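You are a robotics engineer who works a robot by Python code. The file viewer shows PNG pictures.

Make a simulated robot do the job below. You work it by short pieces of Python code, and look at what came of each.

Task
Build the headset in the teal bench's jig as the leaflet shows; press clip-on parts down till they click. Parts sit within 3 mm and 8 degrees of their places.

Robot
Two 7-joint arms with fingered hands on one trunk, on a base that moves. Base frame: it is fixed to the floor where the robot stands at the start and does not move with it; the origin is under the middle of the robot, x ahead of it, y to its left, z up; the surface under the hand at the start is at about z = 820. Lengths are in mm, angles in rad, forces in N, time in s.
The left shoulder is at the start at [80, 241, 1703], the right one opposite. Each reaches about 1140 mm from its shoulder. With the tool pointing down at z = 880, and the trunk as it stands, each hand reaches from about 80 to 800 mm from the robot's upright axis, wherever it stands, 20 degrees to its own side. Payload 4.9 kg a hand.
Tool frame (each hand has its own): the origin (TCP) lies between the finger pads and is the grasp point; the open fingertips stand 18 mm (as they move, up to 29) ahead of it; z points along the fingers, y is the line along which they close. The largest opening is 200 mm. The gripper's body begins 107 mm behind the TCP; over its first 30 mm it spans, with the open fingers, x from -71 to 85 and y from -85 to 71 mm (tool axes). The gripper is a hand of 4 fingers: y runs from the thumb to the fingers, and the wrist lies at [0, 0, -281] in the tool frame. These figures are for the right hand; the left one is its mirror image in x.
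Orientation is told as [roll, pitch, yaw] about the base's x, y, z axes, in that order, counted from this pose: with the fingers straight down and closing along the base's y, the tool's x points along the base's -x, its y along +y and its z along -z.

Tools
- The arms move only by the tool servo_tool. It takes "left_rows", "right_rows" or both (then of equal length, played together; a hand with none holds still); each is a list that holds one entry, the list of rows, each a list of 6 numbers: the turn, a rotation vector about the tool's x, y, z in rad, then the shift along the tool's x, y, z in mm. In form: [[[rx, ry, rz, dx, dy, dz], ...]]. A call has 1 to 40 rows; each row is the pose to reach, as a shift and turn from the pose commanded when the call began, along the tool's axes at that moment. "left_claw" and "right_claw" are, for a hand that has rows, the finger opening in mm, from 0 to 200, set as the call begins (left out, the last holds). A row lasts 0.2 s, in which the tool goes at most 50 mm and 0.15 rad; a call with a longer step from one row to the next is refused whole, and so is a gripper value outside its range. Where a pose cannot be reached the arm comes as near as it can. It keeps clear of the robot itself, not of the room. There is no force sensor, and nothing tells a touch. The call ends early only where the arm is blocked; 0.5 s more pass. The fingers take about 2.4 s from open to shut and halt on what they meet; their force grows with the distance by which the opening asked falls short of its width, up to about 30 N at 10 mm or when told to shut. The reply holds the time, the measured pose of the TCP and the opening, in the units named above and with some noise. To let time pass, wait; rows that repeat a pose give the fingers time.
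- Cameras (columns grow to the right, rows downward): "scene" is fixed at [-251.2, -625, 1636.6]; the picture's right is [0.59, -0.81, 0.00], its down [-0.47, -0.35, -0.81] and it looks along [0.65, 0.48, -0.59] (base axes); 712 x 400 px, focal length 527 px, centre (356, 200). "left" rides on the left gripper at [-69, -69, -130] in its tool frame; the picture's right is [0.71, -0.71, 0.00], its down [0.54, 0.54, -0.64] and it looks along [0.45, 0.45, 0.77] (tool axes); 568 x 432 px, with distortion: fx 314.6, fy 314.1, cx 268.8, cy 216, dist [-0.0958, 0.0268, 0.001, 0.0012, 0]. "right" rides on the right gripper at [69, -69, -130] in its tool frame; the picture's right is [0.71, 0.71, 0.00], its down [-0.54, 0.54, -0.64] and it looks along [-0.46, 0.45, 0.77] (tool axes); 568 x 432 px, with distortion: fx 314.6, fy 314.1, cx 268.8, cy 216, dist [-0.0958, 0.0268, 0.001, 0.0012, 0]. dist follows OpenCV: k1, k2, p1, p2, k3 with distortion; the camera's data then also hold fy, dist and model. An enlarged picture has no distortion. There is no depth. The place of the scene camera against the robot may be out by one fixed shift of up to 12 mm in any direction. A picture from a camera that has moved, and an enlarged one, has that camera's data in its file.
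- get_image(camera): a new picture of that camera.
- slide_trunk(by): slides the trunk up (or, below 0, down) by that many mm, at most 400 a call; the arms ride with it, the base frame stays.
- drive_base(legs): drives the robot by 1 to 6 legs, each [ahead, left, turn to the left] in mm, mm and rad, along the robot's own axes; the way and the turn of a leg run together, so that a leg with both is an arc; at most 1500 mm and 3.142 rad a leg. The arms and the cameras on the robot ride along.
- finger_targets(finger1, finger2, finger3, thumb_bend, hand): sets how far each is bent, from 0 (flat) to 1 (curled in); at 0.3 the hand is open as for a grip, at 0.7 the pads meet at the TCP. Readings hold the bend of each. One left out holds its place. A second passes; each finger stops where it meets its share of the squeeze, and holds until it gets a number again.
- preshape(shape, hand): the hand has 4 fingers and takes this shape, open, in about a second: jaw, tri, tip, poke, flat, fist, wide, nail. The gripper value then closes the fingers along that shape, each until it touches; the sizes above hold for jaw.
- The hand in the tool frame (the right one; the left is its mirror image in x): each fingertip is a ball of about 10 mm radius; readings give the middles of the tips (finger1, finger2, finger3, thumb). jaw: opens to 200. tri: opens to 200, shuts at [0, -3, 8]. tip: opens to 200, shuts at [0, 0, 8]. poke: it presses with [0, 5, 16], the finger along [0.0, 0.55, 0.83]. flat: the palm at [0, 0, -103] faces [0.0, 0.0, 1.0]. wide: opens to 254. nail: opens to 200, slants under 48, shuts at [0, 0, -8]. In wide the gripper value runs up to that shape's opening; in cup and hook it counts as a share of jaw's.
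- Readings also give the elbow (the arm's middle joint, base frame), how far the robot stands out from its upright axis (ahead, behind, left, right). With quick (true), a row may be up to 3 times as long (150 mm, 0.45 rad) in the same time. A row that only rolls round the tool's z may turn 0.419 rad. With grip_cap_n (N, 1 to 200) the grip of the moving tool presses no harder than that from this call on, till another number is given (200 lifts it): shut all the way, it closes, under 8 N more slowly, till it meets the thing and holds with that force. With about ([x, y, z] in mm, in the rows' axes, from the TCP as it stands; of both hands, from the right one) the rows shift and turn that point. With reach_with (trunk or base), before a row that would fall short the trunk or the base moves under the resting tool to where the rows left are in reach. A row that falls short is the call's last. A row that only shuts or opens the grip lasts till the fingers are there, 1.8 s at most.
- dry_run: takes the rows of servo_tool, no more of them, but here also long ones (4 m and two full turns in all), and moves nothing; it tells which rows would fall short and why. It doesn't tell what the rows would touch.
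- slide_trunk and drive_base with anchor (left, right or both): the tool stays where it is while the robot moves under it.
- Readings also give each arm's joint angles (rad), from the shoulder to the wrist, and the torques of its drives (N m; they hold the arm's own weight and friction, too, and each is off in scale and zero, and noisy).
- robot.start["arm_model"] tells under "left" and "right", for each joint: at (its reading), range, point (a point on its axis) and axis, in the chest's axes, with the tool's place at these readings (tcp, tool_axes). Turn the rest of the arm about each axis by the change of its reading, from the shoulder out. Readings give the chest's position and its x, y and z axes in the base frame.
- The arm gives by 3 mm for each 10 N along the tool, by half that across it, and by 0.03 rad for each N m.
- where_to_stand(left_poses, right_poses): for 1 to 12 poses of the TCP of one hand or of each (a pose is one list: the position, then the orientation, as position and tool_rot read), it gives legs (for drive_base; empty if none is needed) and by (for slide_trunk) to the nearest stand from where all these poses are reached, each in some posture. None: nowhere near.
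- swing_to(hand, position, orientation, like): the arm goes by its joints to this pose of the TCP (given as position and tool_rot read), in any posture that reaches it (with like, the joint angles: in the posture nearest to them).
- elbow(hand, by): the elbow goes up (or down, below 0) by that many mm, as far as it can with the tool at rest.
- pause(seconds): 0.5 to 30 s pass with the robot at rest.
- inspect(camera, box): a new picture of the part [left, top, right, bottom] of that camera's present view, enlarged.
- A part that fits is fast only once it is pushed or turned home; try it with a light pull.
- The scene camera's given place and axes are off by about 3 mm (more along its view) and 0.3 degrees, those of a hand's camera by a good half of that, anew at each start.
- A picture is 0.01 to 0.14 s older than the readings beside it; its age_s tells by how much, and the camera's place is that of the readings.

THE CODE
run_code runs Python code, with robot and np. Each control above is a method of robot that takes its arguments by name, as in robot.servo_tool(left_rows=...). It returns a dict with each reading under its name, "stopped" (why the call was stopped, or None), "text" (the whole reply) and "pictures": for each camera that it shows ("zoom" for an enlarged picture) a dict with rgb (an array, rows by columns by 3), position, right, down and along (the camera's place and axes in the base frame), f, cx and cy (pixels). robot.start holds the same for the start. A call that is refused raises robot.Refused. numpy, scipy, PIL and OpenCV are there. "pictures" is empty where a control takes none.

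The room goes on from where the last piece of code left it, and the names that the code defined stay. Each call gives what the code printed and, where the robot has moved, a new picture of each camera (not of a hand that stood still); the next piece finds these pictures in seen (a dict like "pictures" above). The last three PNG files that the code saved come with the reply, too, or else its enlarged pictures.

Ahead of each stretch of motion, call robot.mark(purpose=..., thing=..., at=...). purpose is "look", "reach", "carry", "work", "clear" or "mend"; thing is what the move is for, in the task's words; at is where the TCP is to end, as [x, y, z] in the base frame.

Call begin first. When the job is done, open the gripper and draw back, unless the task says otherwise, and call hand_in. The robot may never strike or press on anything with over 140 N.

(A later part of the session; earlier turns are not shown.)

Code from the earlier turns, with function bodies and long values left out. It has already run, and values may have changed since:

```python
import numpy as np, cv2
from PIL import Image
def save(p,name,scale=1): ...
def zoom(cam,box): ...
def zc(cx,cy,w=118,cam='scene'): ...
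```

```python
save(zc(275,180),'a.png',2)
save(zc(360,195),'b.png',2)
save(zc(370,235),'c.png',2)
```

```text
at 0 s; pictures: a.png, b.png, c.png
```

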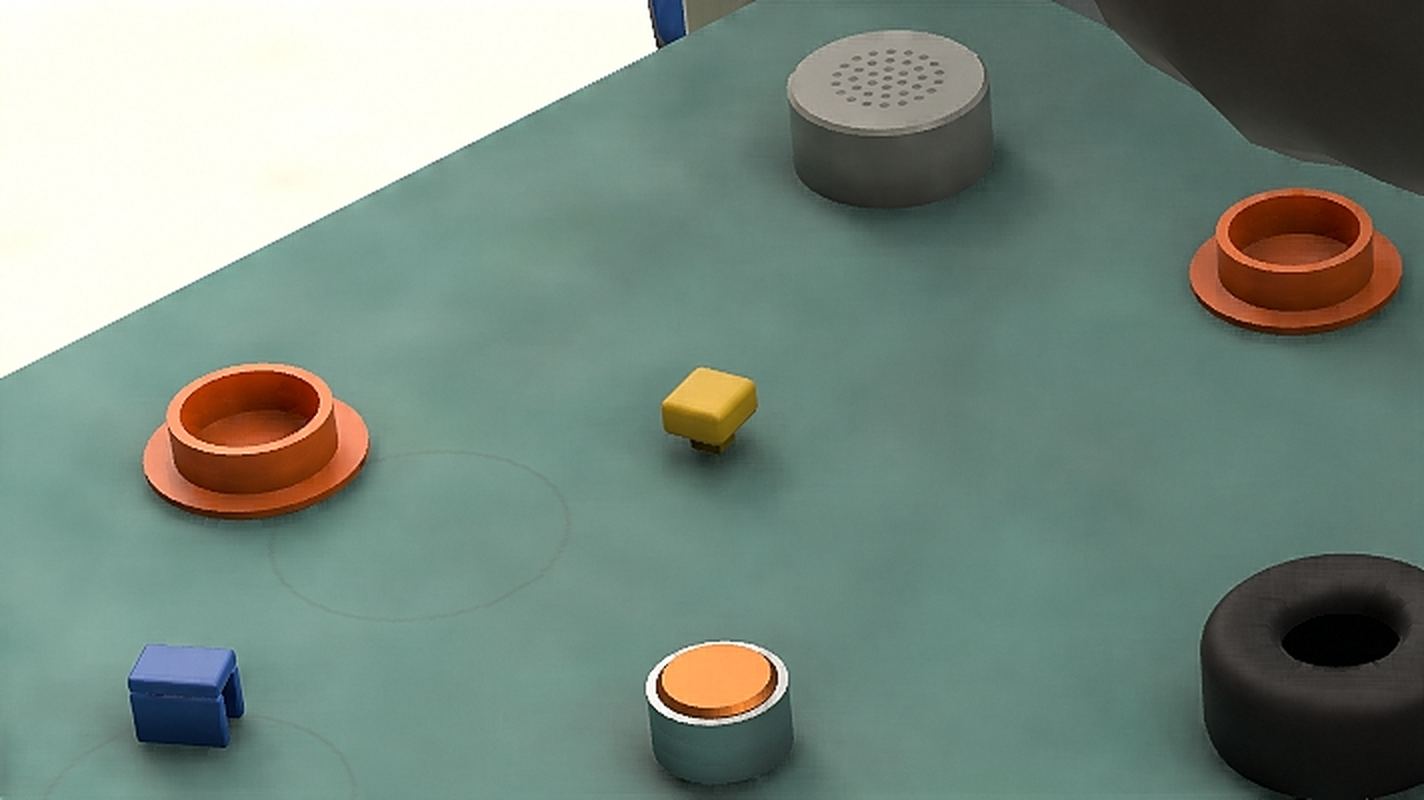

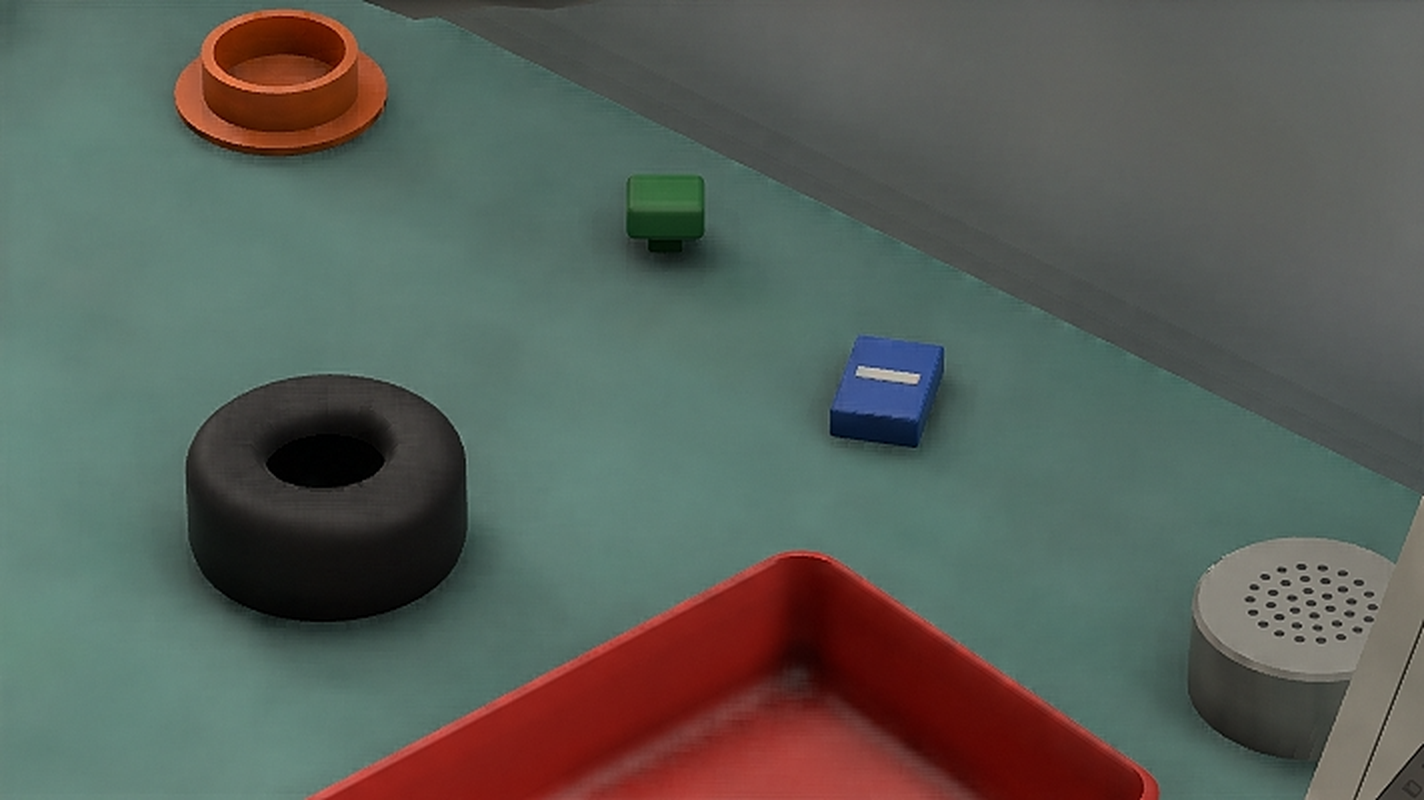

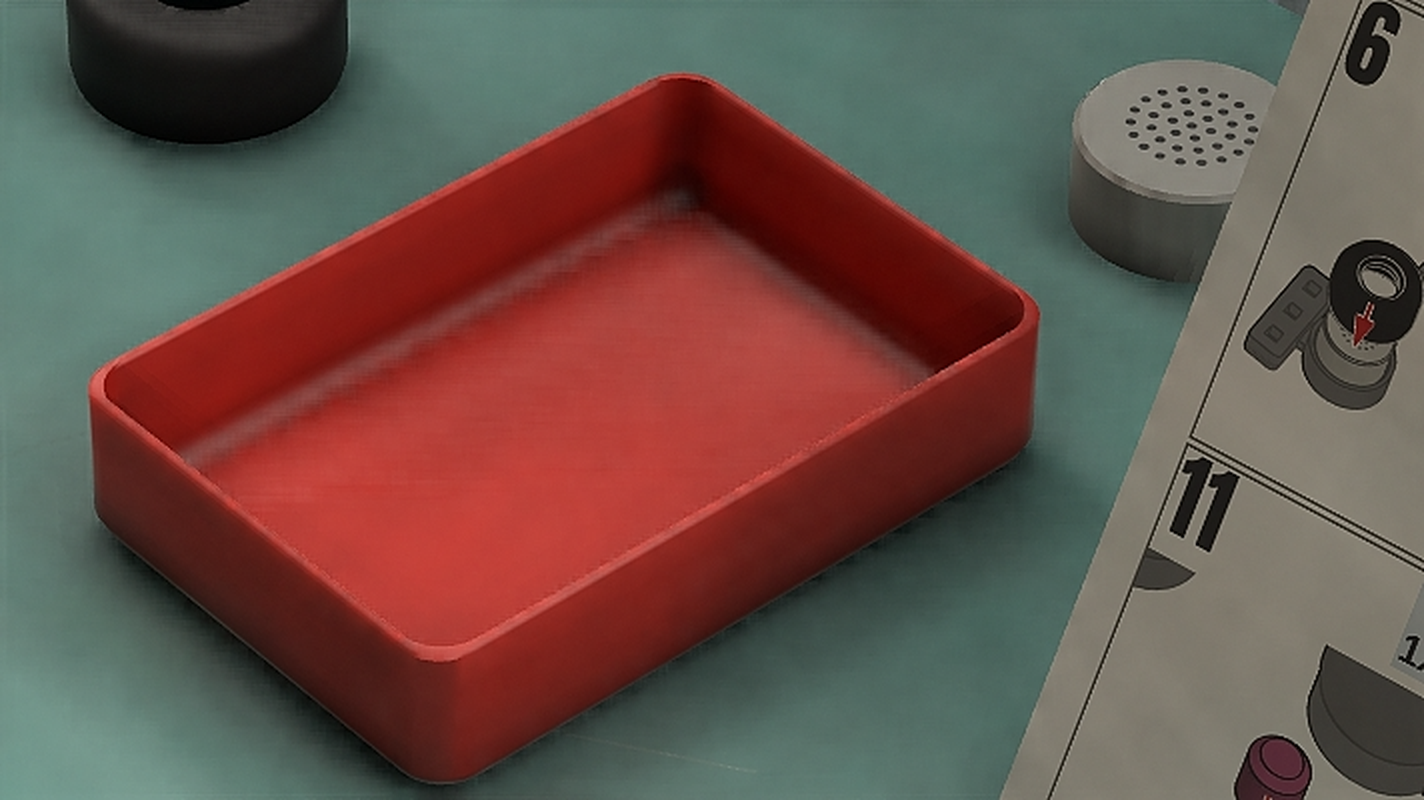

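```python
import pickle
def zc(cx,cy,w=118,cam='scene'):
    W,H=(712,400) if cam=='scene' else (568,432)
    h=w*H/W
    cx=min(max(cx,w/2),W-w/2); cy=min(max(cy,h/2),H-h/2)
    return zoom(cam,[cx-w/2,cy-h/2,min(W,cx+w/2),min(H,cy+h/2)])
pb=zc(392,370); pc=zc(385,325); pa=zc(340,335)
save(pb,'b.png',2)
save(pc,'c.png',2)
print({k:(v if k!='rgb' else v.shape) for k,v in pb.items()})
tiles=[]
for cy in range(150,400,50):
    for cx in range(160,520,90):
        tiles.append(zc(cx,cy+16))
print(len(tiles))
```

```text
{'position': array([-251.2, -625. , 1636.6]), 'right': array([ 0.5924, -0.8056,  0.    ]), 'down': array([-0.4716, -0.3468, -0.8107]), 'along': array([ 0.6532,  0.4803, -0.5854]), 'f': 3148.5, 'cx': 141.1, 'cy': -794.0, 'age_s': 0.045, 'rgb': (400, 712, 3)}
20
at 0 s; pictures: b.png, c.png
```

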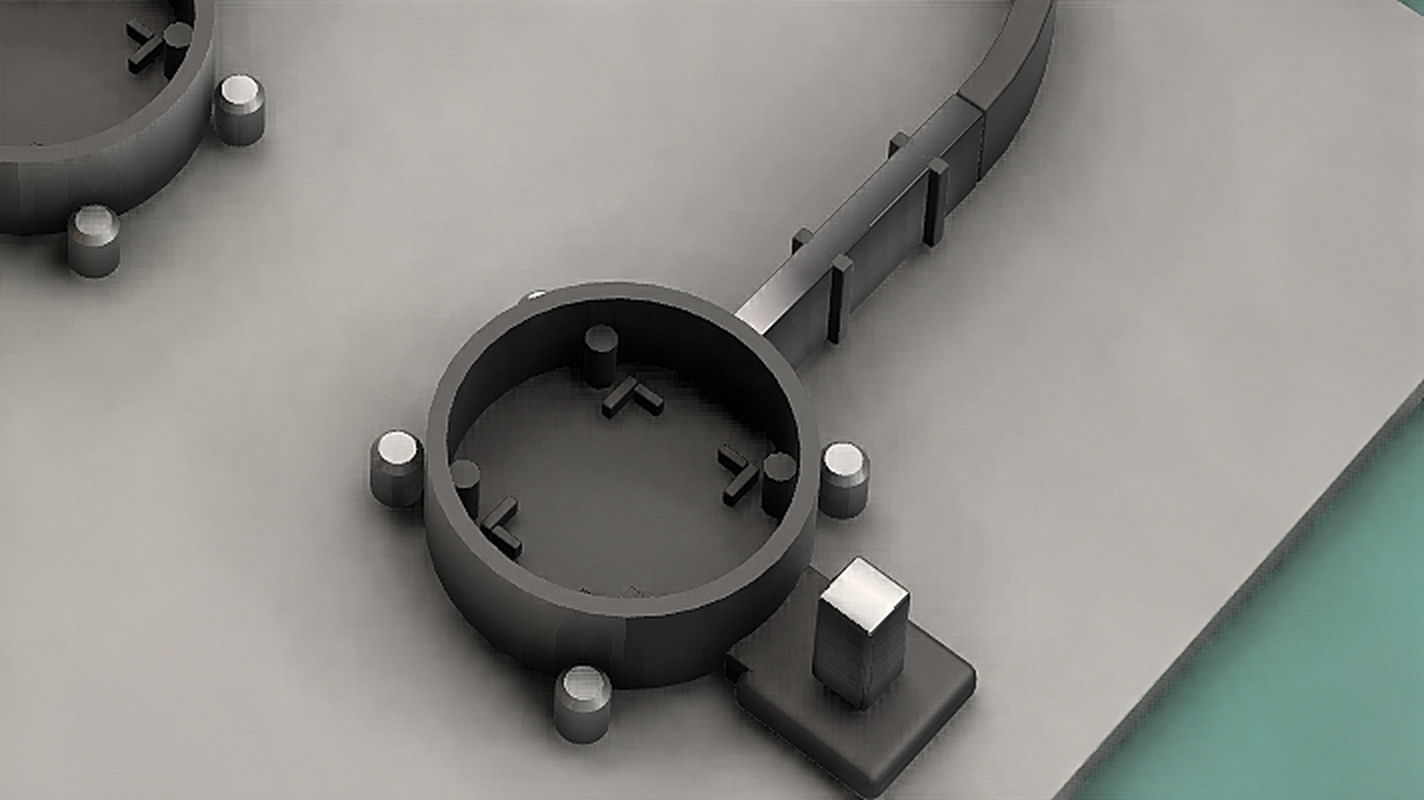

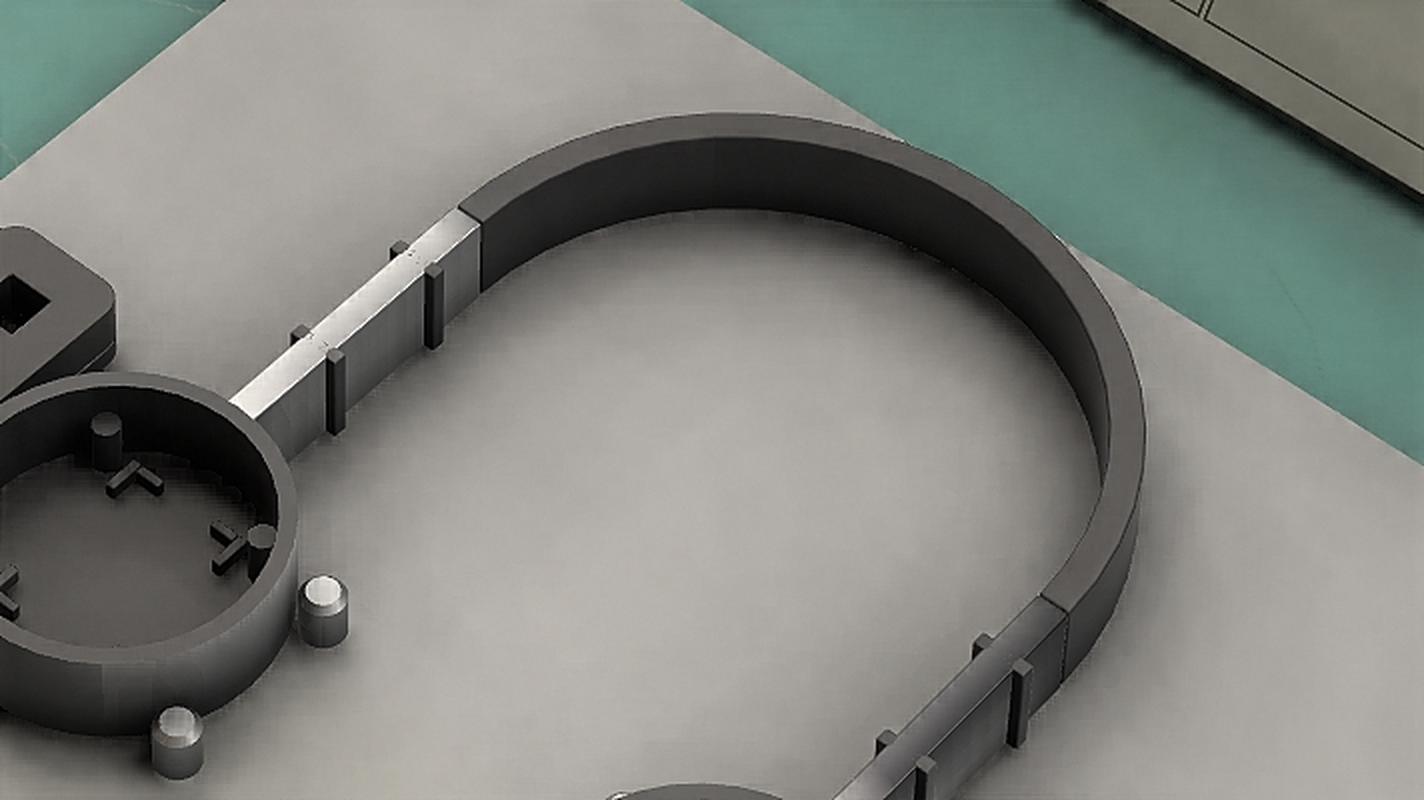

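```python
from scipy.spatial.transform import Rotation as Rot
from scipy.optimize import least_squares
def camR(p):
    R=np.array([p['right'],p['down'],p['along']],float)
    U,S,Vt=np.linalg.svd(R); return U@Vt
def ray(p,u,v):
    if 'dist' in p and p['dist'] is not None and np.any(p['dist']):
        K=np.array([[p['f'],0,p['cx']],[0,p.get('fy',p['f']),p['cy']],[0,0,1]])
        xy=cv2.undistortPoints(np.array([[[u,v]]],float),K,np.array(p['dist']))[0,0]
    else: xy=[(u-p['cx'])/p['f'],(v-p['cy'])/p.get('fy',p['f'])]
    d=camR(p).T@np.array([xy[0],xy[1],1.]); return np.array(p['position'],float),d/np.linalg.norm(d)
def onz(p,u,v,z):
    o,d=ray(p,u,v); return o+d*(z-o[2])/d[2]
def proj(p,X):
    X=np.asarray(X,float); c=(X-np.array(p['position']))@camR(p).T
    x=c[...,0]/c[...,2]; y=c[...,1]/c[...,2]
    if 'dist' in p and p['dist'] is not None:
        k1,k2,p1,p2,k3=p['dist']; r2=x*x+y*y; g=1+k1*r2+k2*r2*r2+k3*r2**3
        x,y=x*g+2*p1*x*y+p2*(r2+2*x*x), y*g+p1*(r2+2*y*y)+2*p2*x*y
    return np.stack([p['f']*x+p['cx'],p.get('fy',p['f'])*y+p['cy']],-1)
def tri(rs):
    A=np.zeros((3,3));b=np.zeros(3)
    for o,d in rs:
        M=np.eye(3)-np.outer(d,d);A+=M;b+=M@o
    X=np.linalg.solve(A,b)
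    return X,[float(np.linalg.norm(np.cross(X-o,d))) for o,d in rs]
def mosaic(tiles,box,s=6):
    p0=tiles[0]; f0=527.4
    W=(box[2]-box[0])*s; H=(box[3]-box[1])*s
    out=np.zeros((H,W,3),np.float32); wt=np.zeros((H,W),np.float32)
    P=dict(p0); P['f']=f0*s; P['cx']=(356-box[0])*s; P['cy']=(200-box[1])*s
    uu,vv=np.meshgrid(np.arange(W,dtype=np.float32),np.arange(H,dtype=np.float32))
    for t in tiles:
        mx=((uu-P['cx'])/P['f']*t['f']+t['cx']).astype(np.float32); my=((vv-P['cy'])/P['f']*t['f']+t['cy']).astype(np.float32)
        w=np.clip(np.minimum(np.minimum(mx,711-mx),np.minimum(my,399-my)),0,None)**2
        out+=cv2.remap(t['rgb'].astype(np.float32),mx,my,cv2.INTER_CUBIC)*w[...,None]; wt+=w
    P['rgb']=np.clip(out/np.maximum(wt,1e-6)[...,None],0,255).astype(np.uint8)
    return P
M0=mosaic(tiles,(110,135,480,400)); save(M0,'m0.png')
R0=[zc(320,110,140,'right'),zc(370,170,140,'right'),zc(410,230,140,'right')]
L0=[zc(420,80,180,'left')]
Image.fromarray(np.vstack([np.hstack([R0[0]['rgb'],R0[1]['rgb']]),np.hstack([R0[2]['rgb'],L0[0]['rgb']])])).save('a.png')
print([ (p['f'],p['cx'],p['cy']) for p in R0+L0])
```

```text
[(1204.8, 80.3, 637.9), (1223.0, -121.5, 405.2), (1201.9, -273.4, 163.4), (887.6, -170.3, 627.7)]
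at 0 s; pictures: a.png
```

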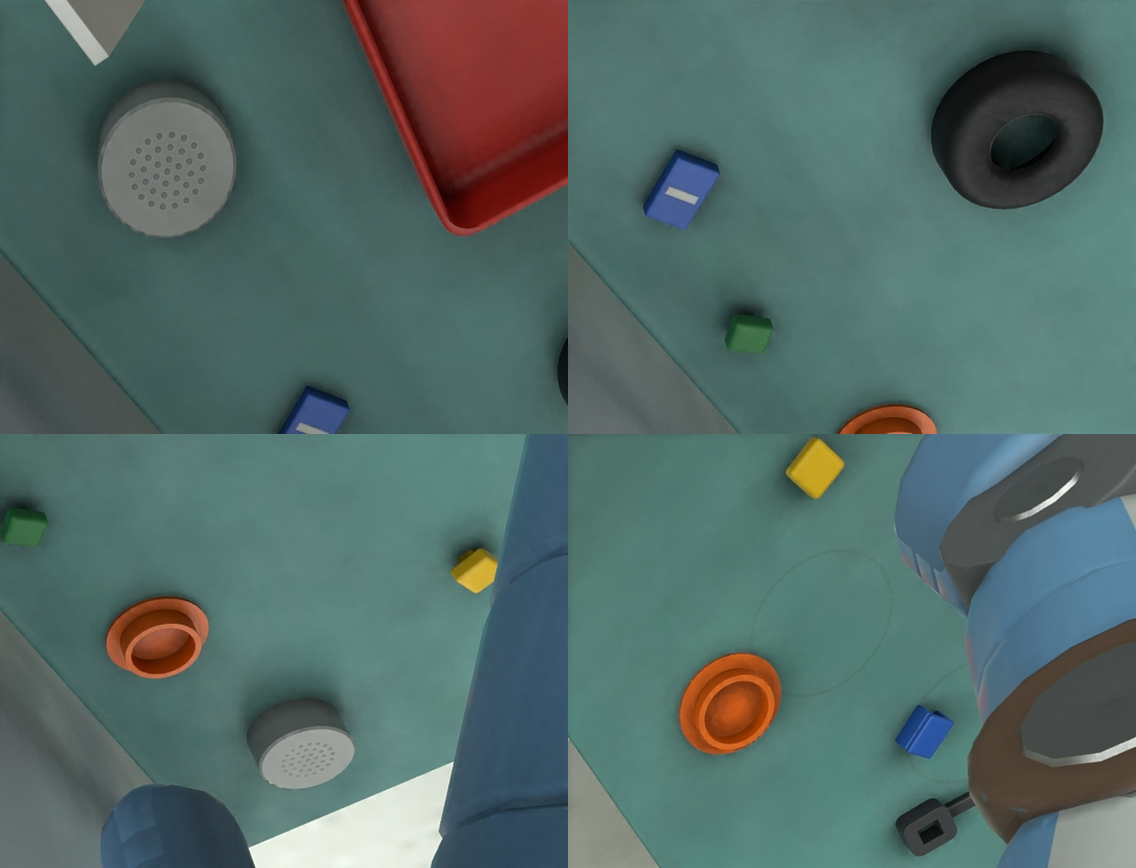

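View /workdir/runs/start0/m0.png

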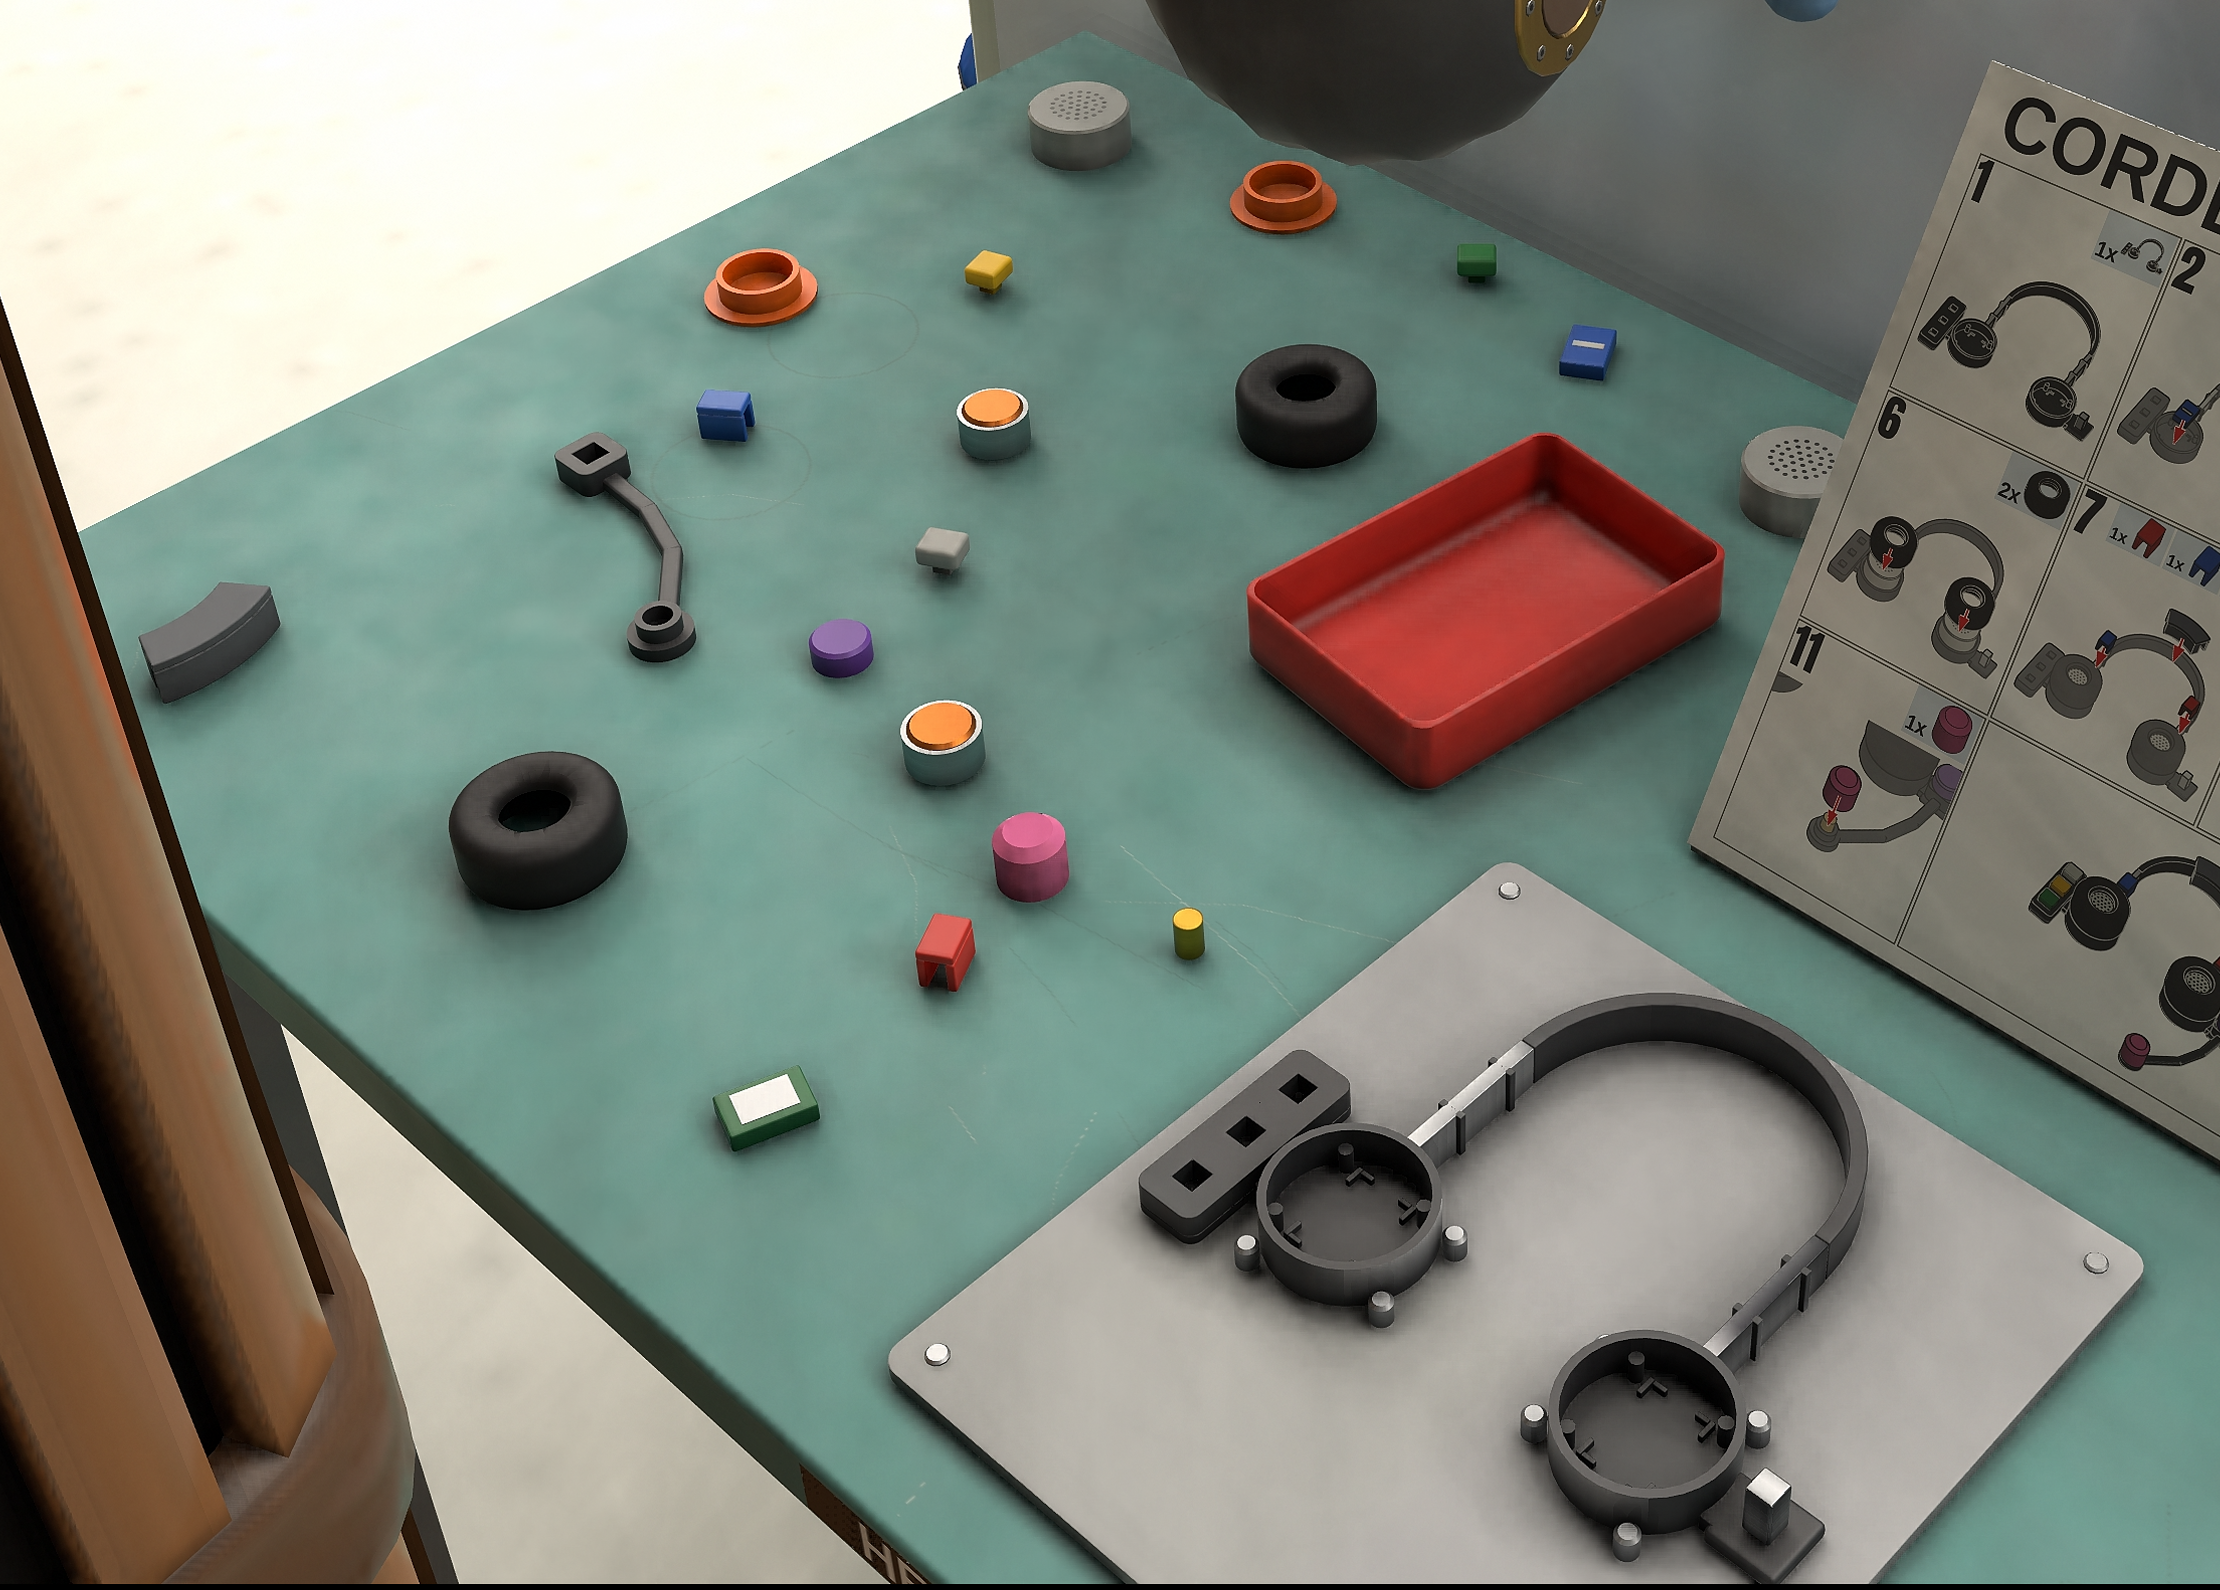

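```python
np.set_printoptions(precision=2,suppress=True,linewidth=160)
for n,a,b in [('grille1',(M0,1801,458),(R0[0],167,171)),('batt',(M0,1588,345),(R0[1],682-568,196)),('grille2',(M0,1079,105),(R0[2],307,760-434+2)),('holder2',(M0,1282,179),(R0[2],163,650-432)),
              ('holder1',(M0,758,269),(L0[0],735-568,708-432)),('hub',(M0,591,452),(L0[0],931-568,831-432)),('yellow',(M0,988,264),(L0[0],816-568,468-432))]:
    print(n,*tri([ray(*a),ray(*b)]))
pts={'board':(766,1100,828),'batt':(1588,345,828),'holder1':(758,269,838),'holder2':(1282,179,838),'drv1':(942,724,842),'drv2':(993,406,842),'gr1':(1801,458,845),'gr2':(1079,105,845),
'cush1':(535,800,850),'cush2':(1306,380,850),'red':(944,937,840),'blue':(724,401,840),'pad':(208,628,843),'kgrey':(943,541,838),'kyel':(988,264,838),'kgreen':(1477,252,838),'hub':(591,452,834),'micend':(658,613,834),'mic':(1188,919,838),'cap':(840,636,833),'foam':(1030,831,848),
'cupL':(1349,1196,845),'cupR':(1645,1417,845),'post':(1768,1487,850),'tray1':(1420,785,820),'tray2':(1250,650,820),'tray3':(1722,615,820),'leafL':(1691,850,820),'corner':(1085,33,820),'edge':(210,915,820),'edge2':(900,1540,820),'back':(1845,398,820),'jig1':(937,1353,826),'jig2':(1509,889,826),'jig3':(2096,1262,826)}
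for k,(u,v,z) in pts.items(): print(k,onz(M0,u,v,z))
S=robot.start['pictures']['scene']
print('leaf top L',tri([ray(M0,1994,62),ray(R0[0],100,62)]))
print('leaf bot R',onz(S,582,387,820))
```

```text
grille1 [ 658.42 -127.21  858.07] [5.720697911480705, 5.720697911480872]
batt [691.63   0.21 840.07] [7.119929533790112, 7.119929533790144]
grille2 [701.51 309.61 843.79] [8.529501354558153, 8.529501354558047]
holder2 [712.84 190.3  840.39] [9.077291527274173, 9.077291527273893]
holder1 [519.45 334.36 843.37] [7.726899077737127, 7.726899077737244]
hub [384.64 293.28 839.6 ] [6.88701436831756, 6.88701436831757]
yellow [584.06 256.24 844.02] [5.7482765940612754, 5.748276594061313]
board [185.53 -10.37 828.  ]
batt [708.13  18.52 828.  ]
holder1 [522.02 349.27 838.  ]
holder2 [723.18 205.87 838.  ]
drv1 [344.97  61.44 842.  ]
drv2 [504.12 185.79 842.  ]
gr1 [ 673.1  -112.74  845.  ]
gr2 [708.71 321.43 845.  ]
cush1 [222.61 143.92 850.  ]
cush2 [589.38  83.1  850.  ]
red [267.08 -14.78 840.  ]
blue [440.48 283.08 840.  ]
pad [215.73 329.01 843.  ]
kgrey [428.13 142.06 838.  ]
kyel [587.06 267.77 838.  ]
kgreen [727.26  93.92 838.  ]
hub [387.16 307.78 834.  ]
micend [331.88 204.55 834.  ]
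mic [325.27 -75.97 838.  ]
cap [365.28 137.49 833.  ]
foam [317.84  -9.03 848.  ]
cupL [ 257.87 -200.87  845.  ]
cupR [ 244.87 -322.07  845.  ]
post [ 242.97 -365.61  850.  ]
tray1 [443.15 -88.3  820.  ]
tray2 [465.32  12.91 820.  ]
tray3 [ 594.16 -125.93  820.  ]
leafL [ 474.37 -189.4   820.  ]
corner [795.6  398.31 820.  ]
edge [132.1  220.14 820.  ]
edge2 [  95.78 -160.21  820.  ]
back [751.13 -89.16 820.  ]
jig1 [ 146.96 -126.27  826.  ]
jig2 [ 413.62 -150.85  826.  ]
jig3 [ 389.49 -397.62  826.  ]
leaf top L (array([ 610.08, -215.22, 1096.67]), [4.1159953850982625, 4.115995385098233])
leaf bot R [ 440.92 -613.68  820.  ]
at 0 s; pictures: none, as the robot has not moved
```

```python
r=robot.get_image(camera='right'); print(r['text']); print(r.keys())
pr=r['pictures']['right']; print(pr['position'],pr['along'])
for i in range(3):
    q=robot.get_image(camera='right')['pictures']['right']; print(q['position'],q['along'])
W0=zoom('right',[60,0,330,205]); save(W0,'a.png',2)
W1=zoom('scene',[400,20,680,180]); save(W1,'b.png',2)
W2=zoom('scene',[200,0,480,160]); save(W2,'c.png',2)
```

```text
taken
dict_keys(['stopped', 'text', 'taken', 'pictures'])
[ 581.6 -252.8 1272.7] [ 0.45  0.45 -0.77]
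[ 581.6 -252.8 1272.7] [ 0.45  0.45 -0.77]
[ 581.6 -252.8 1272.7] [ 0.45  0.45 -0.77]
[ 581.6 -252.8 1272.7] [ 0.45  0.45 -0.77]
at 0 s; pictures: a.png, b.png, c.png
```

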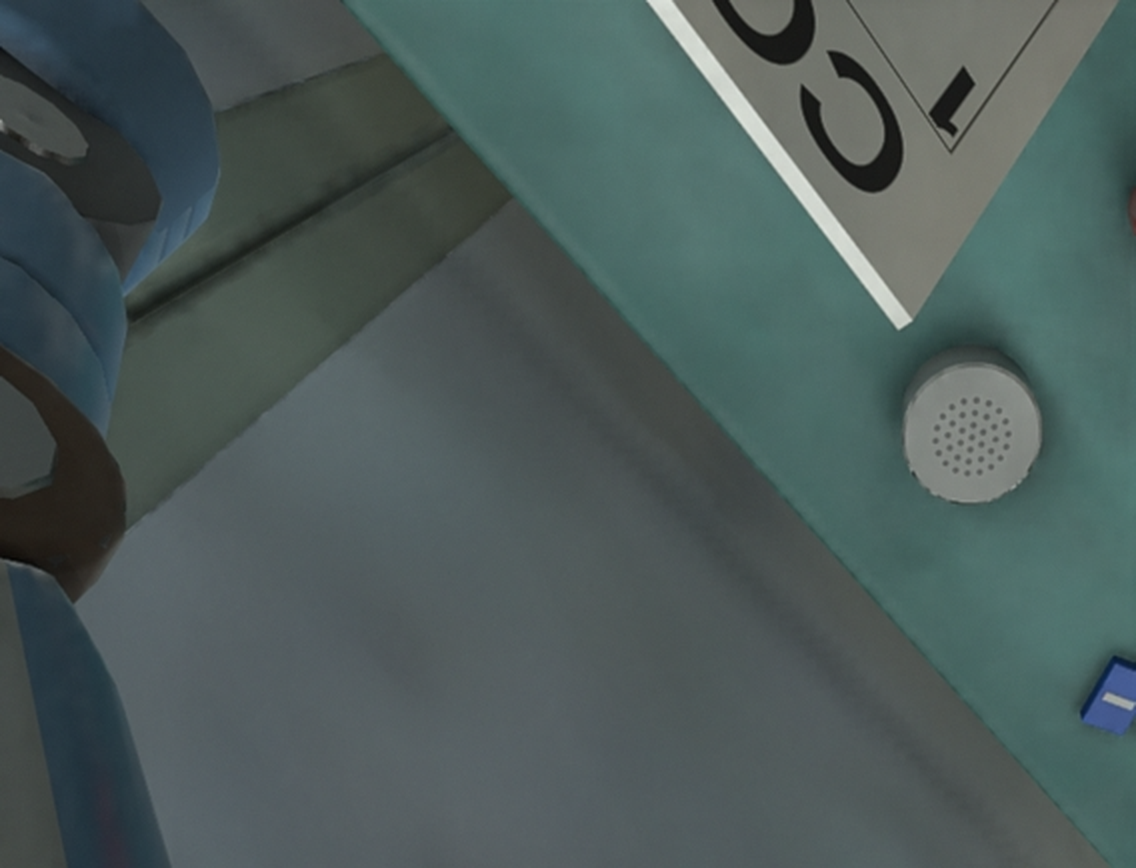

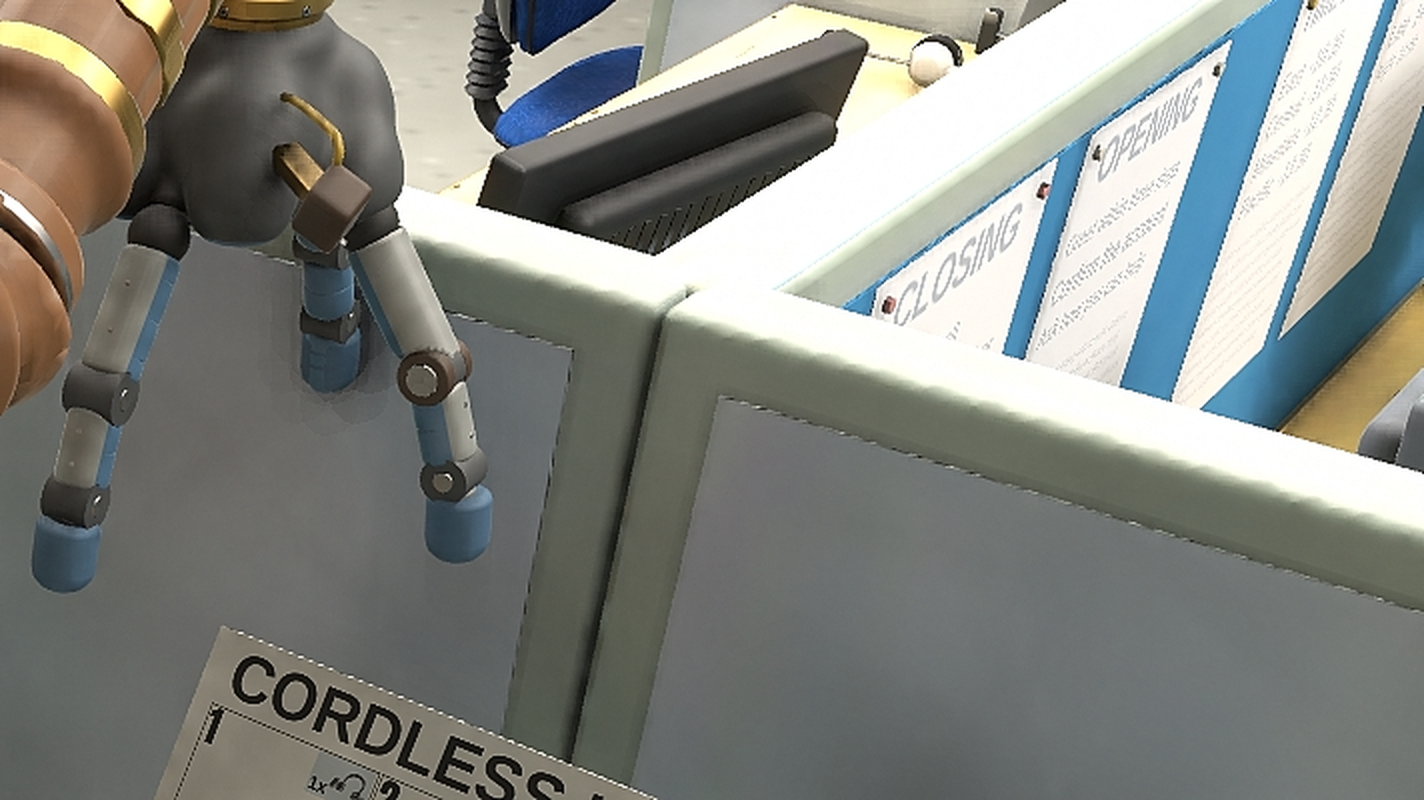

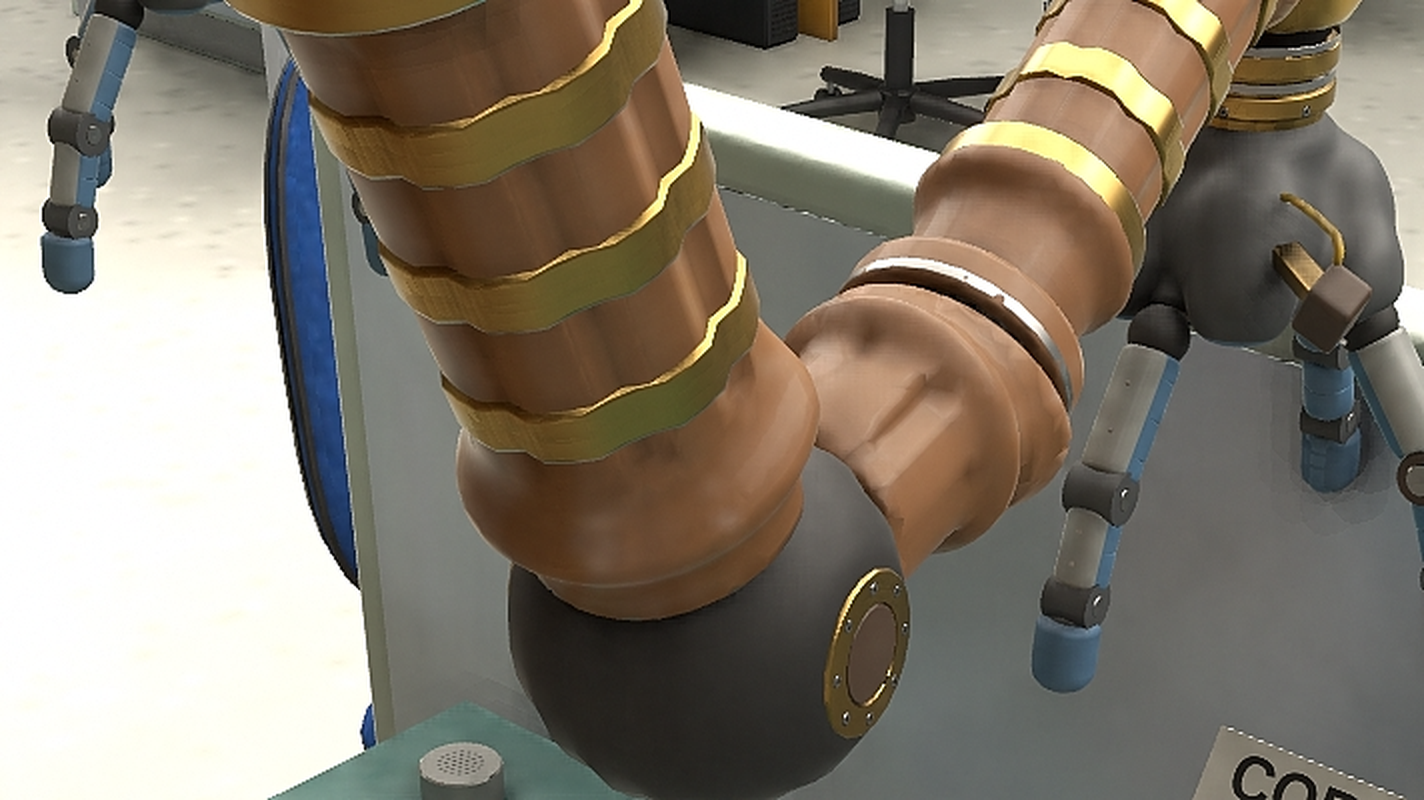

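```python
def vline(obs):
    A=[];b=[]
    for p,u,v in obs:
        o,d=ray(p,u,v); n=np.array([-d[1],d[0]]); n/=np.linalg.norm(n); A.append(n); b.append(n@o[:2])
    return np.linalg.lstsq(np.array(A),np.array(b),rcond=None)[0]
# first scene shift from the common points
com=[((1801,458),(R0[0],167,171)),((1588,345),(R0[1],682-568,196)),((1079,105),(R0[2],307,760-432)),((1282,179),(R0[2],163,650-432)),((758,269),(L0[0],735-568,708-432)),((591,452),(L0[0],931-568,831-432)),((988,264),(L0[0],816-568,468-432)),((988,264),(R0[2],477,572-432)),((1477,252),(R0[1],750-568,337))]
print('yellow by both hands',tri([ray(L0[0],816-568,468-432),ray(R0[2],477,572-432)]))
def res(s):
    out=[]
    for a,b in com:
        o1,d1=ray(M0,*a);o2,d2=ray(*b);n=np.cross(d1,d2);n/=np.linalg.norm(n); out.append(n@(o1+s-o2))
    return np.r_[out,s*0.1]
s=least_squares(res,np.zeros(3)).x; print(s,res(s))
def sh(p,s=s):
    q=dict(p); q['position']=np.array(p['position'])+s; return q
for a,b in com: print(tri([ray(sh(M0),*a),ray(*b)]))
a=vline([(W0,65,161),(W0,225,65),(sh(W1),332,158),(sh(W1),286.5,381)]); print('seam',a)
b=vline([(W0,64,264),(W0,256,100),(sh(W1),286.5,175),(sh(W1),251.5,365)]); print('panel edge',b)
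o,d=ray(sh(W1),345,143); t=(a[0]+10-o[0])/d[0]; print('top',o+t*d)
for u,v in [(172,0),(556,433)]: print('table edge',onz(W0,u,v,820))
print(onz(R0[2],152,781-432,820), onz(R0[2],0,612-432,820))
print('leaf top',tri([ray(sh(W1),111,314),ray(W0,456,160)]), tri([ray(sh(W1),105,352),ray(W0,476,76)]))
```

```text
yellow by both hands (array([582.71, 249.35, 829.69]), [0.3121144845878344, 0.31211448458780877])
[  6.58  -6.65 -17.79] [-0.49 -0.78 -0.72  0.74  1.38 -1.55  0.45  0.68  0.54  0.66 -0.66 -1.78]
(array([ 663.4 , -128.14,  841.14]), [0.24331942086097963, 0.2433194208610133])
(array([695.98,  -0.29, 826.1 ]), [0.39140441900334877, 0.3914044190033522])
(array([700.14, 300.05, 840.  ]), [0.358462413652948, 0.3584624136527657])
(array([713.42, 185.01, 833.36]), [0.3677745652446968, 0.36777456524449564])
(array([518.56, 328.92, 830.83]), [0.6915327146095528, 0.6915327146094818])
(array([383.16, 286.87, 829.25]), [0.7749555719885561, 0.7749555719884208])
(array([583.11, 249.58, 830.37]), [0.2259429311523374, 0.22594293115249578])
(array([582.42, 248.96, 830.64]), [0.33791170737647697, 0.3379117073764304])
(array([717.01,  74.66, 833.83]), [0.27190312961933655, 0.27190312961928265])
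seam [ 763.5 -324.5]
panel edge [ 760.72 -291.25]
top [ 773.5  -329.11 1200.26]
table edge [ 713.01 -348.21  820.  ]
table edge [754.14  70.9  820.  ]
[776.  280.6 820. ] [760.74 118.28 820.  ]
leaf top (array([ 613.46, -216.76, 1079.41]), [1.328086637712931, 1.3280866377128686]) (array([ 596.37, -224.08, 1054.06]), [0.6761516967758152, 0.6761516967756582])
at 0 s; pictures: none, as the robot has not moved
```

```python
from scipy.ndimage import map_coordinates, gaussian_filter
for p,u,v in [(W1,205,95),(W1,325,127),(W1,712,235),(W2,345,42),(W2,470,78)]: print('wall top back',onz(sh(p),u,v,1200))
def circ(x,y,z,r,vis='all',n=48,a0=0,a1=360):
    a=np.radians(np.linspace(a0,a1,n,endpoint=False)); N=np.c_[np.cos(a),np.sin(a),0*a]
    return (np.array([x,y,z])+r*N, np.c_[-np.sin(a),np.cos(a),0*a], N, vis)
def seg(p,q,nrm=(0,0,0),vis='all',n=10,m=0.12):
    p=np.array(p,float);q=np.array(q,float);t=np.linspace(m,1-m,n)[:,None]
    return (p+(q-p)*t, np.tile((q-p)/np.linalg.norm(q-p),(n,1)), np.tile(np.array(nrm,float),(n,1)), vis)
def rect(x,y,z,a,lx,ly,vis='all',n=10,m=0.15):
    c,s_=np.cos(a),np.sin(a); ex=np.array([c,s_,0]);ey=np.array([-s_,c,0]);o=np.array([x,y,z]);out=[]
    for e,f,le,lf in [(ex,ey,lx,ly),(-ex,ey,lx,ly),(ey,ex,ly,lx),(-ey,ex,ly,lx)]:
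        out.append(seg(o+e*le/2-f*lf/2,o+e*le/2+f*lf/2,e,vis,n,m))
    return out
def flat(cs):
    return np.vstack([c[0] for c in cs]),np.vstack([c[1] for c in cs])
def visib(cs,p):
    out=[]
    for P,T,N,vis in cs:
        d=np.array(p['position'])-P; d[:,2]=0; d/=np.linalg.norm(d,axis=1)[:,None]; k=(d*N).sum(1)
        out.append({'all':k>-9,'near':k>0.12,'far':k<-0.12,'nearw':k>-0.3,'farw':k<0.3,'far2':k<-0.55,'none':k>9}[vis])
    return np.concatenate(out)
def edges(p,P,T,srch,sig=1.0):
    key='_g%.1f'%sig
    if key not in p: p[key]=gaussian_filter(np.sqrt(p['rgb'].astype(np.float32)+4)*16,(sig,sig,0))
    im=p[key]; uv=proj(p,P); t=proj(p,P+0.2*T)-uv; t/=np.linalg.norm(t,axis=1)[:,None]+1e-9; n=np.c_[-t[:,1],t[:,0]]
    ss=np.arange(-srch-1,srch+1.01,0.5); prof=0
    for o in (-1.5,0,1.5):
        q=uv[:,None,:]+n[:,None,:]*ss[None,:,None]+t[:,None,:]*o-0.5
        prof=prof+np.stack([map_coordinates(im[...,c],[q[...,1],q[...,0]],order=1,mode='nearest') for c in range(3)],-1)/3
    g=np.linalg.norm(prof[:,2:]-prof[:,:-2],axis=2); s2=ss[1:-1]
    pk=np.zeros_like(g,bool); pk[:,1:-1]=(g[:,1:-1]>=g[:,2:])&(g[:,1:-1]>=g[:,:-2])
    sc=np.sqrt(g)*pk*np.exp(-0.5*(s2/(0.7*srch))**2); i=np.clip(sc.argmax(1),1,len(s2)-2); k=np.arange(len(i))
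    a,b,c=g[k,i-1],g[k,i],g[k,i+1]; off=s2[i]+0.5*np.clip(0.5*(a-c)/(a-2*b+c-1e-9),-1,1)
    H,W=im.shape[:2]; ok=(sc.max(1)>0)&(b>2.0)&(uv[:,0]>3)&(uv[:,0]<W-3)&(uv[:,1]>3)&(uv[:,1]<H-3)
    return uv+n*off[:,None],n,ok,b
def fit(pics,model,x0,free,srch=(8,5,3),mask=None,prior=None,verbose=True):
    x=dict(x0); free=free.split() if isinstance(free,str) else free
    for sr in srch:
        cs=model(x);P,T=flat(cs);obs=[]
        for p in pics:
            e,n,ok,b=edges(p,P,T,sr); ok&=visib(cs,p)
            if mask is not None: ok&=mask(p,P)
            obs.append((p,e,n,ok))
        def f(v):
            y=dict(x);y.update(zip(free,v));P,_=flat(model(y))
            r=[((proj(p,P)-e)*n).sum(1)[ok] for p,e,n,ok in obs]
            if prior: r.append(np.array([(y[k]-x0[k])/sg for k,sg in prior.items()]))
            return np.concatenate(r)
        o=least_squares(f,[x[k] for k in free],loss='cauchy',f_scale=max(0.7,sr/5),x_scale=[0.02 if k in('a','tx','ty') else 1 for k in free]); x.update(zip(free,map(float,o.x)))
    r=f(o.x)
    if verbose: print({k:round(np.degrees(x[k]) if k in('a','tx','ty') else x[k],2) for k in free},'n',len(r),'inl %.2f'%(np.abs(r)<1).mean())
    return x
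def overlay(p,cs,size=450,pad=12,col=(0,255,0),box=None,gam=0.75):
    P,T=flat(cs); v=visib(cs,p); uv=proj(p,P[v])
    if box is None:
        c=(uv.min(0)+uv.max(0))/2; h=(uv.max(0)-uv.min(0)).max()/2+pad
    else: c=np.array(box[:2],float); h=box[2]
    k=size/(2*h); A=np.array([[k,0,(0.5-(c[0]-h))*k-0.5],[0,k,(0.5-(c[1]-h))*k-0.5]])
    im=cv2.warpAffine(np.ascontiguousarray(p['rgb']).astype(np.uint8),A,(size,size),flags=cv2.INTER_CUBIC)
    im=(255*(im/255.)**gam).astype(np.uint8)
    for q in (uv-(c-h))*k-0.5: cv2.circle(im,(int(q[0]*16),int(q[1]*16)),18,col,-1,cv2.LINE_AA,4)
    return im
def grid(ims,name,nc=3):
    while len(ims)%nc: ims=ims+[np.zeros_like(ims[0])]
    Image.fromarray(np.vstack([np.hstack(ims[i:i+nc]) for i in range(0,len(ims),nc)])).save(name)
ZT=817.; MS=sh(M0)
def cyl(x): return [circ(x['x'],x['y'],x['z']+x['h']-x.get('c',0),x['r'],'nearw' if x.get('c',0) else 'all'),circ(x['x'],x['y'],x['z'],x['r'],'near')]+([circ(x['x'],x['y'],x['z']+x['h'],x['rt'])] if x.get('c',0) else [])
def holder(x): return [circ(x['x'],x['y'],x['z']+x['h'],x['r']),circ(x['x'],x['y'],x['z']+x['h'],x['ri']),circ(x['x'],x['y'],x['z'],x['rf'],'near'),circ(x['x'],x['y'],x['z']+x['t'],x['rf'],'nearw'),circ(x['x'],x['y'],x['z']+x['t'],x['r'],'near')]
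def box(x): return rect(x['x'],x['y'],x['z']+x['h'],x['a'],x['lx'],x['ly'])+rect(x['x'],x['y'],x['z']+x.get('b',0),x['a'],x['lx'],x['ly'],'near')
def init(u,v,h,**k):
    P=onz(MS,u,v,ZT+h); return dict(x=P[0],y=P[1],z=ZT,h=h,**k)
PT={};ims=[]
for n,m,x0,fr in [('mic',cyl,init(1188,919,18,r=5.5),'x y h r'),('cap',cyl,init(840,636,14,r=13,c=1.5,rt=11.5),'x y h r c rt'),('foam',cyl,init(1030,831,28,r=14,c=4,rt=10),'x y h r c rt'),
  ('drv1',cyl,init(942,724,22,r=16,c=2,rt=12.5),'x y h r c rt'),('drv2',cyl,init(993,406,22,r=16,c=2,rt=12.5),'x y h r c rt'),('gr2',cyl,init(1079,105,24,r=25,c=1.5,rt=24),'x y h r c rt'),
  ('holder1',holder,init(758,269,15,r=19.5,ri=17,rf=26.5,t=2),'x y h r ri rf t'),('holder2',holder,init(1282,179,15,r=19.5,ri=17,rf=26.5,t=2),'x y h r ri rf t')]:
    print(n,end=' ');PT[n]=fit([MS],m,x0,fr,srch=(5,4,3,2)); ims.append(overlay(MS,m(PT[n])))
grid(ims,'a.png',4)
```

```text
wall top back [ 803.87 -192.57 1200.  ]
wall top back [ 796.52 -303.42 1200.  ]
wall top back [ 768.95 -596.33 1200.  ]
wall top back [ 850.26  239.66 1200.  ]
wall top back [ 831.52   70.14 1200.  ]
mic {'x': 321.28, 'y': -92.59, 'h': 17.7, 'r': 4.9} n 68 inl 0.96
cap {'x': 359.5, 'y': 115.89, 'h': 14.0, 'r': 11.86, 'c': 1.51, 'rt': 10.36} n 98 inl 0.94
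foam {'x': 312.31, 'y': -27.64, 'h': 29.91, 'r': 12.77, 'c': 4.01, 'rt': 8.87} n 85 inl 0.89
drv1 {'x': 339.02, 'y': 41.03, 'h': 24.69, 'r': 14.76, 'c': 2.74, 'rt': 11.9} n 90 inl 0.80
drv2 {'x': 498.07, 'y': 166.11, 'h': 21.09, 'r': 14.8, 'c': 2.57, 'rt': 11.91} n 98 inl 0.89
gr2 {'x': 696.45, 'y': 296.72, 'h': 25.18, 'r': 23.94, 'c': 1.55, 'rt': 23.13} n 97 inl 0.93
holder1 {'x': 518.05, 'y': 329.83, 'h': 13.84, 'r': 17.06, 'ri': 17.11, 'rf': 25.48, 't': 0.23} n 152 inl 0.80
holder2 {'x': 716.19, 'y': 187.34, 'h': 13.09, 'r': 18.42, 'ri': 18.45, 'rf': 25.09, 't': 2.1} n 168 inl 1.00
at 0 s; pictures: a.png
```

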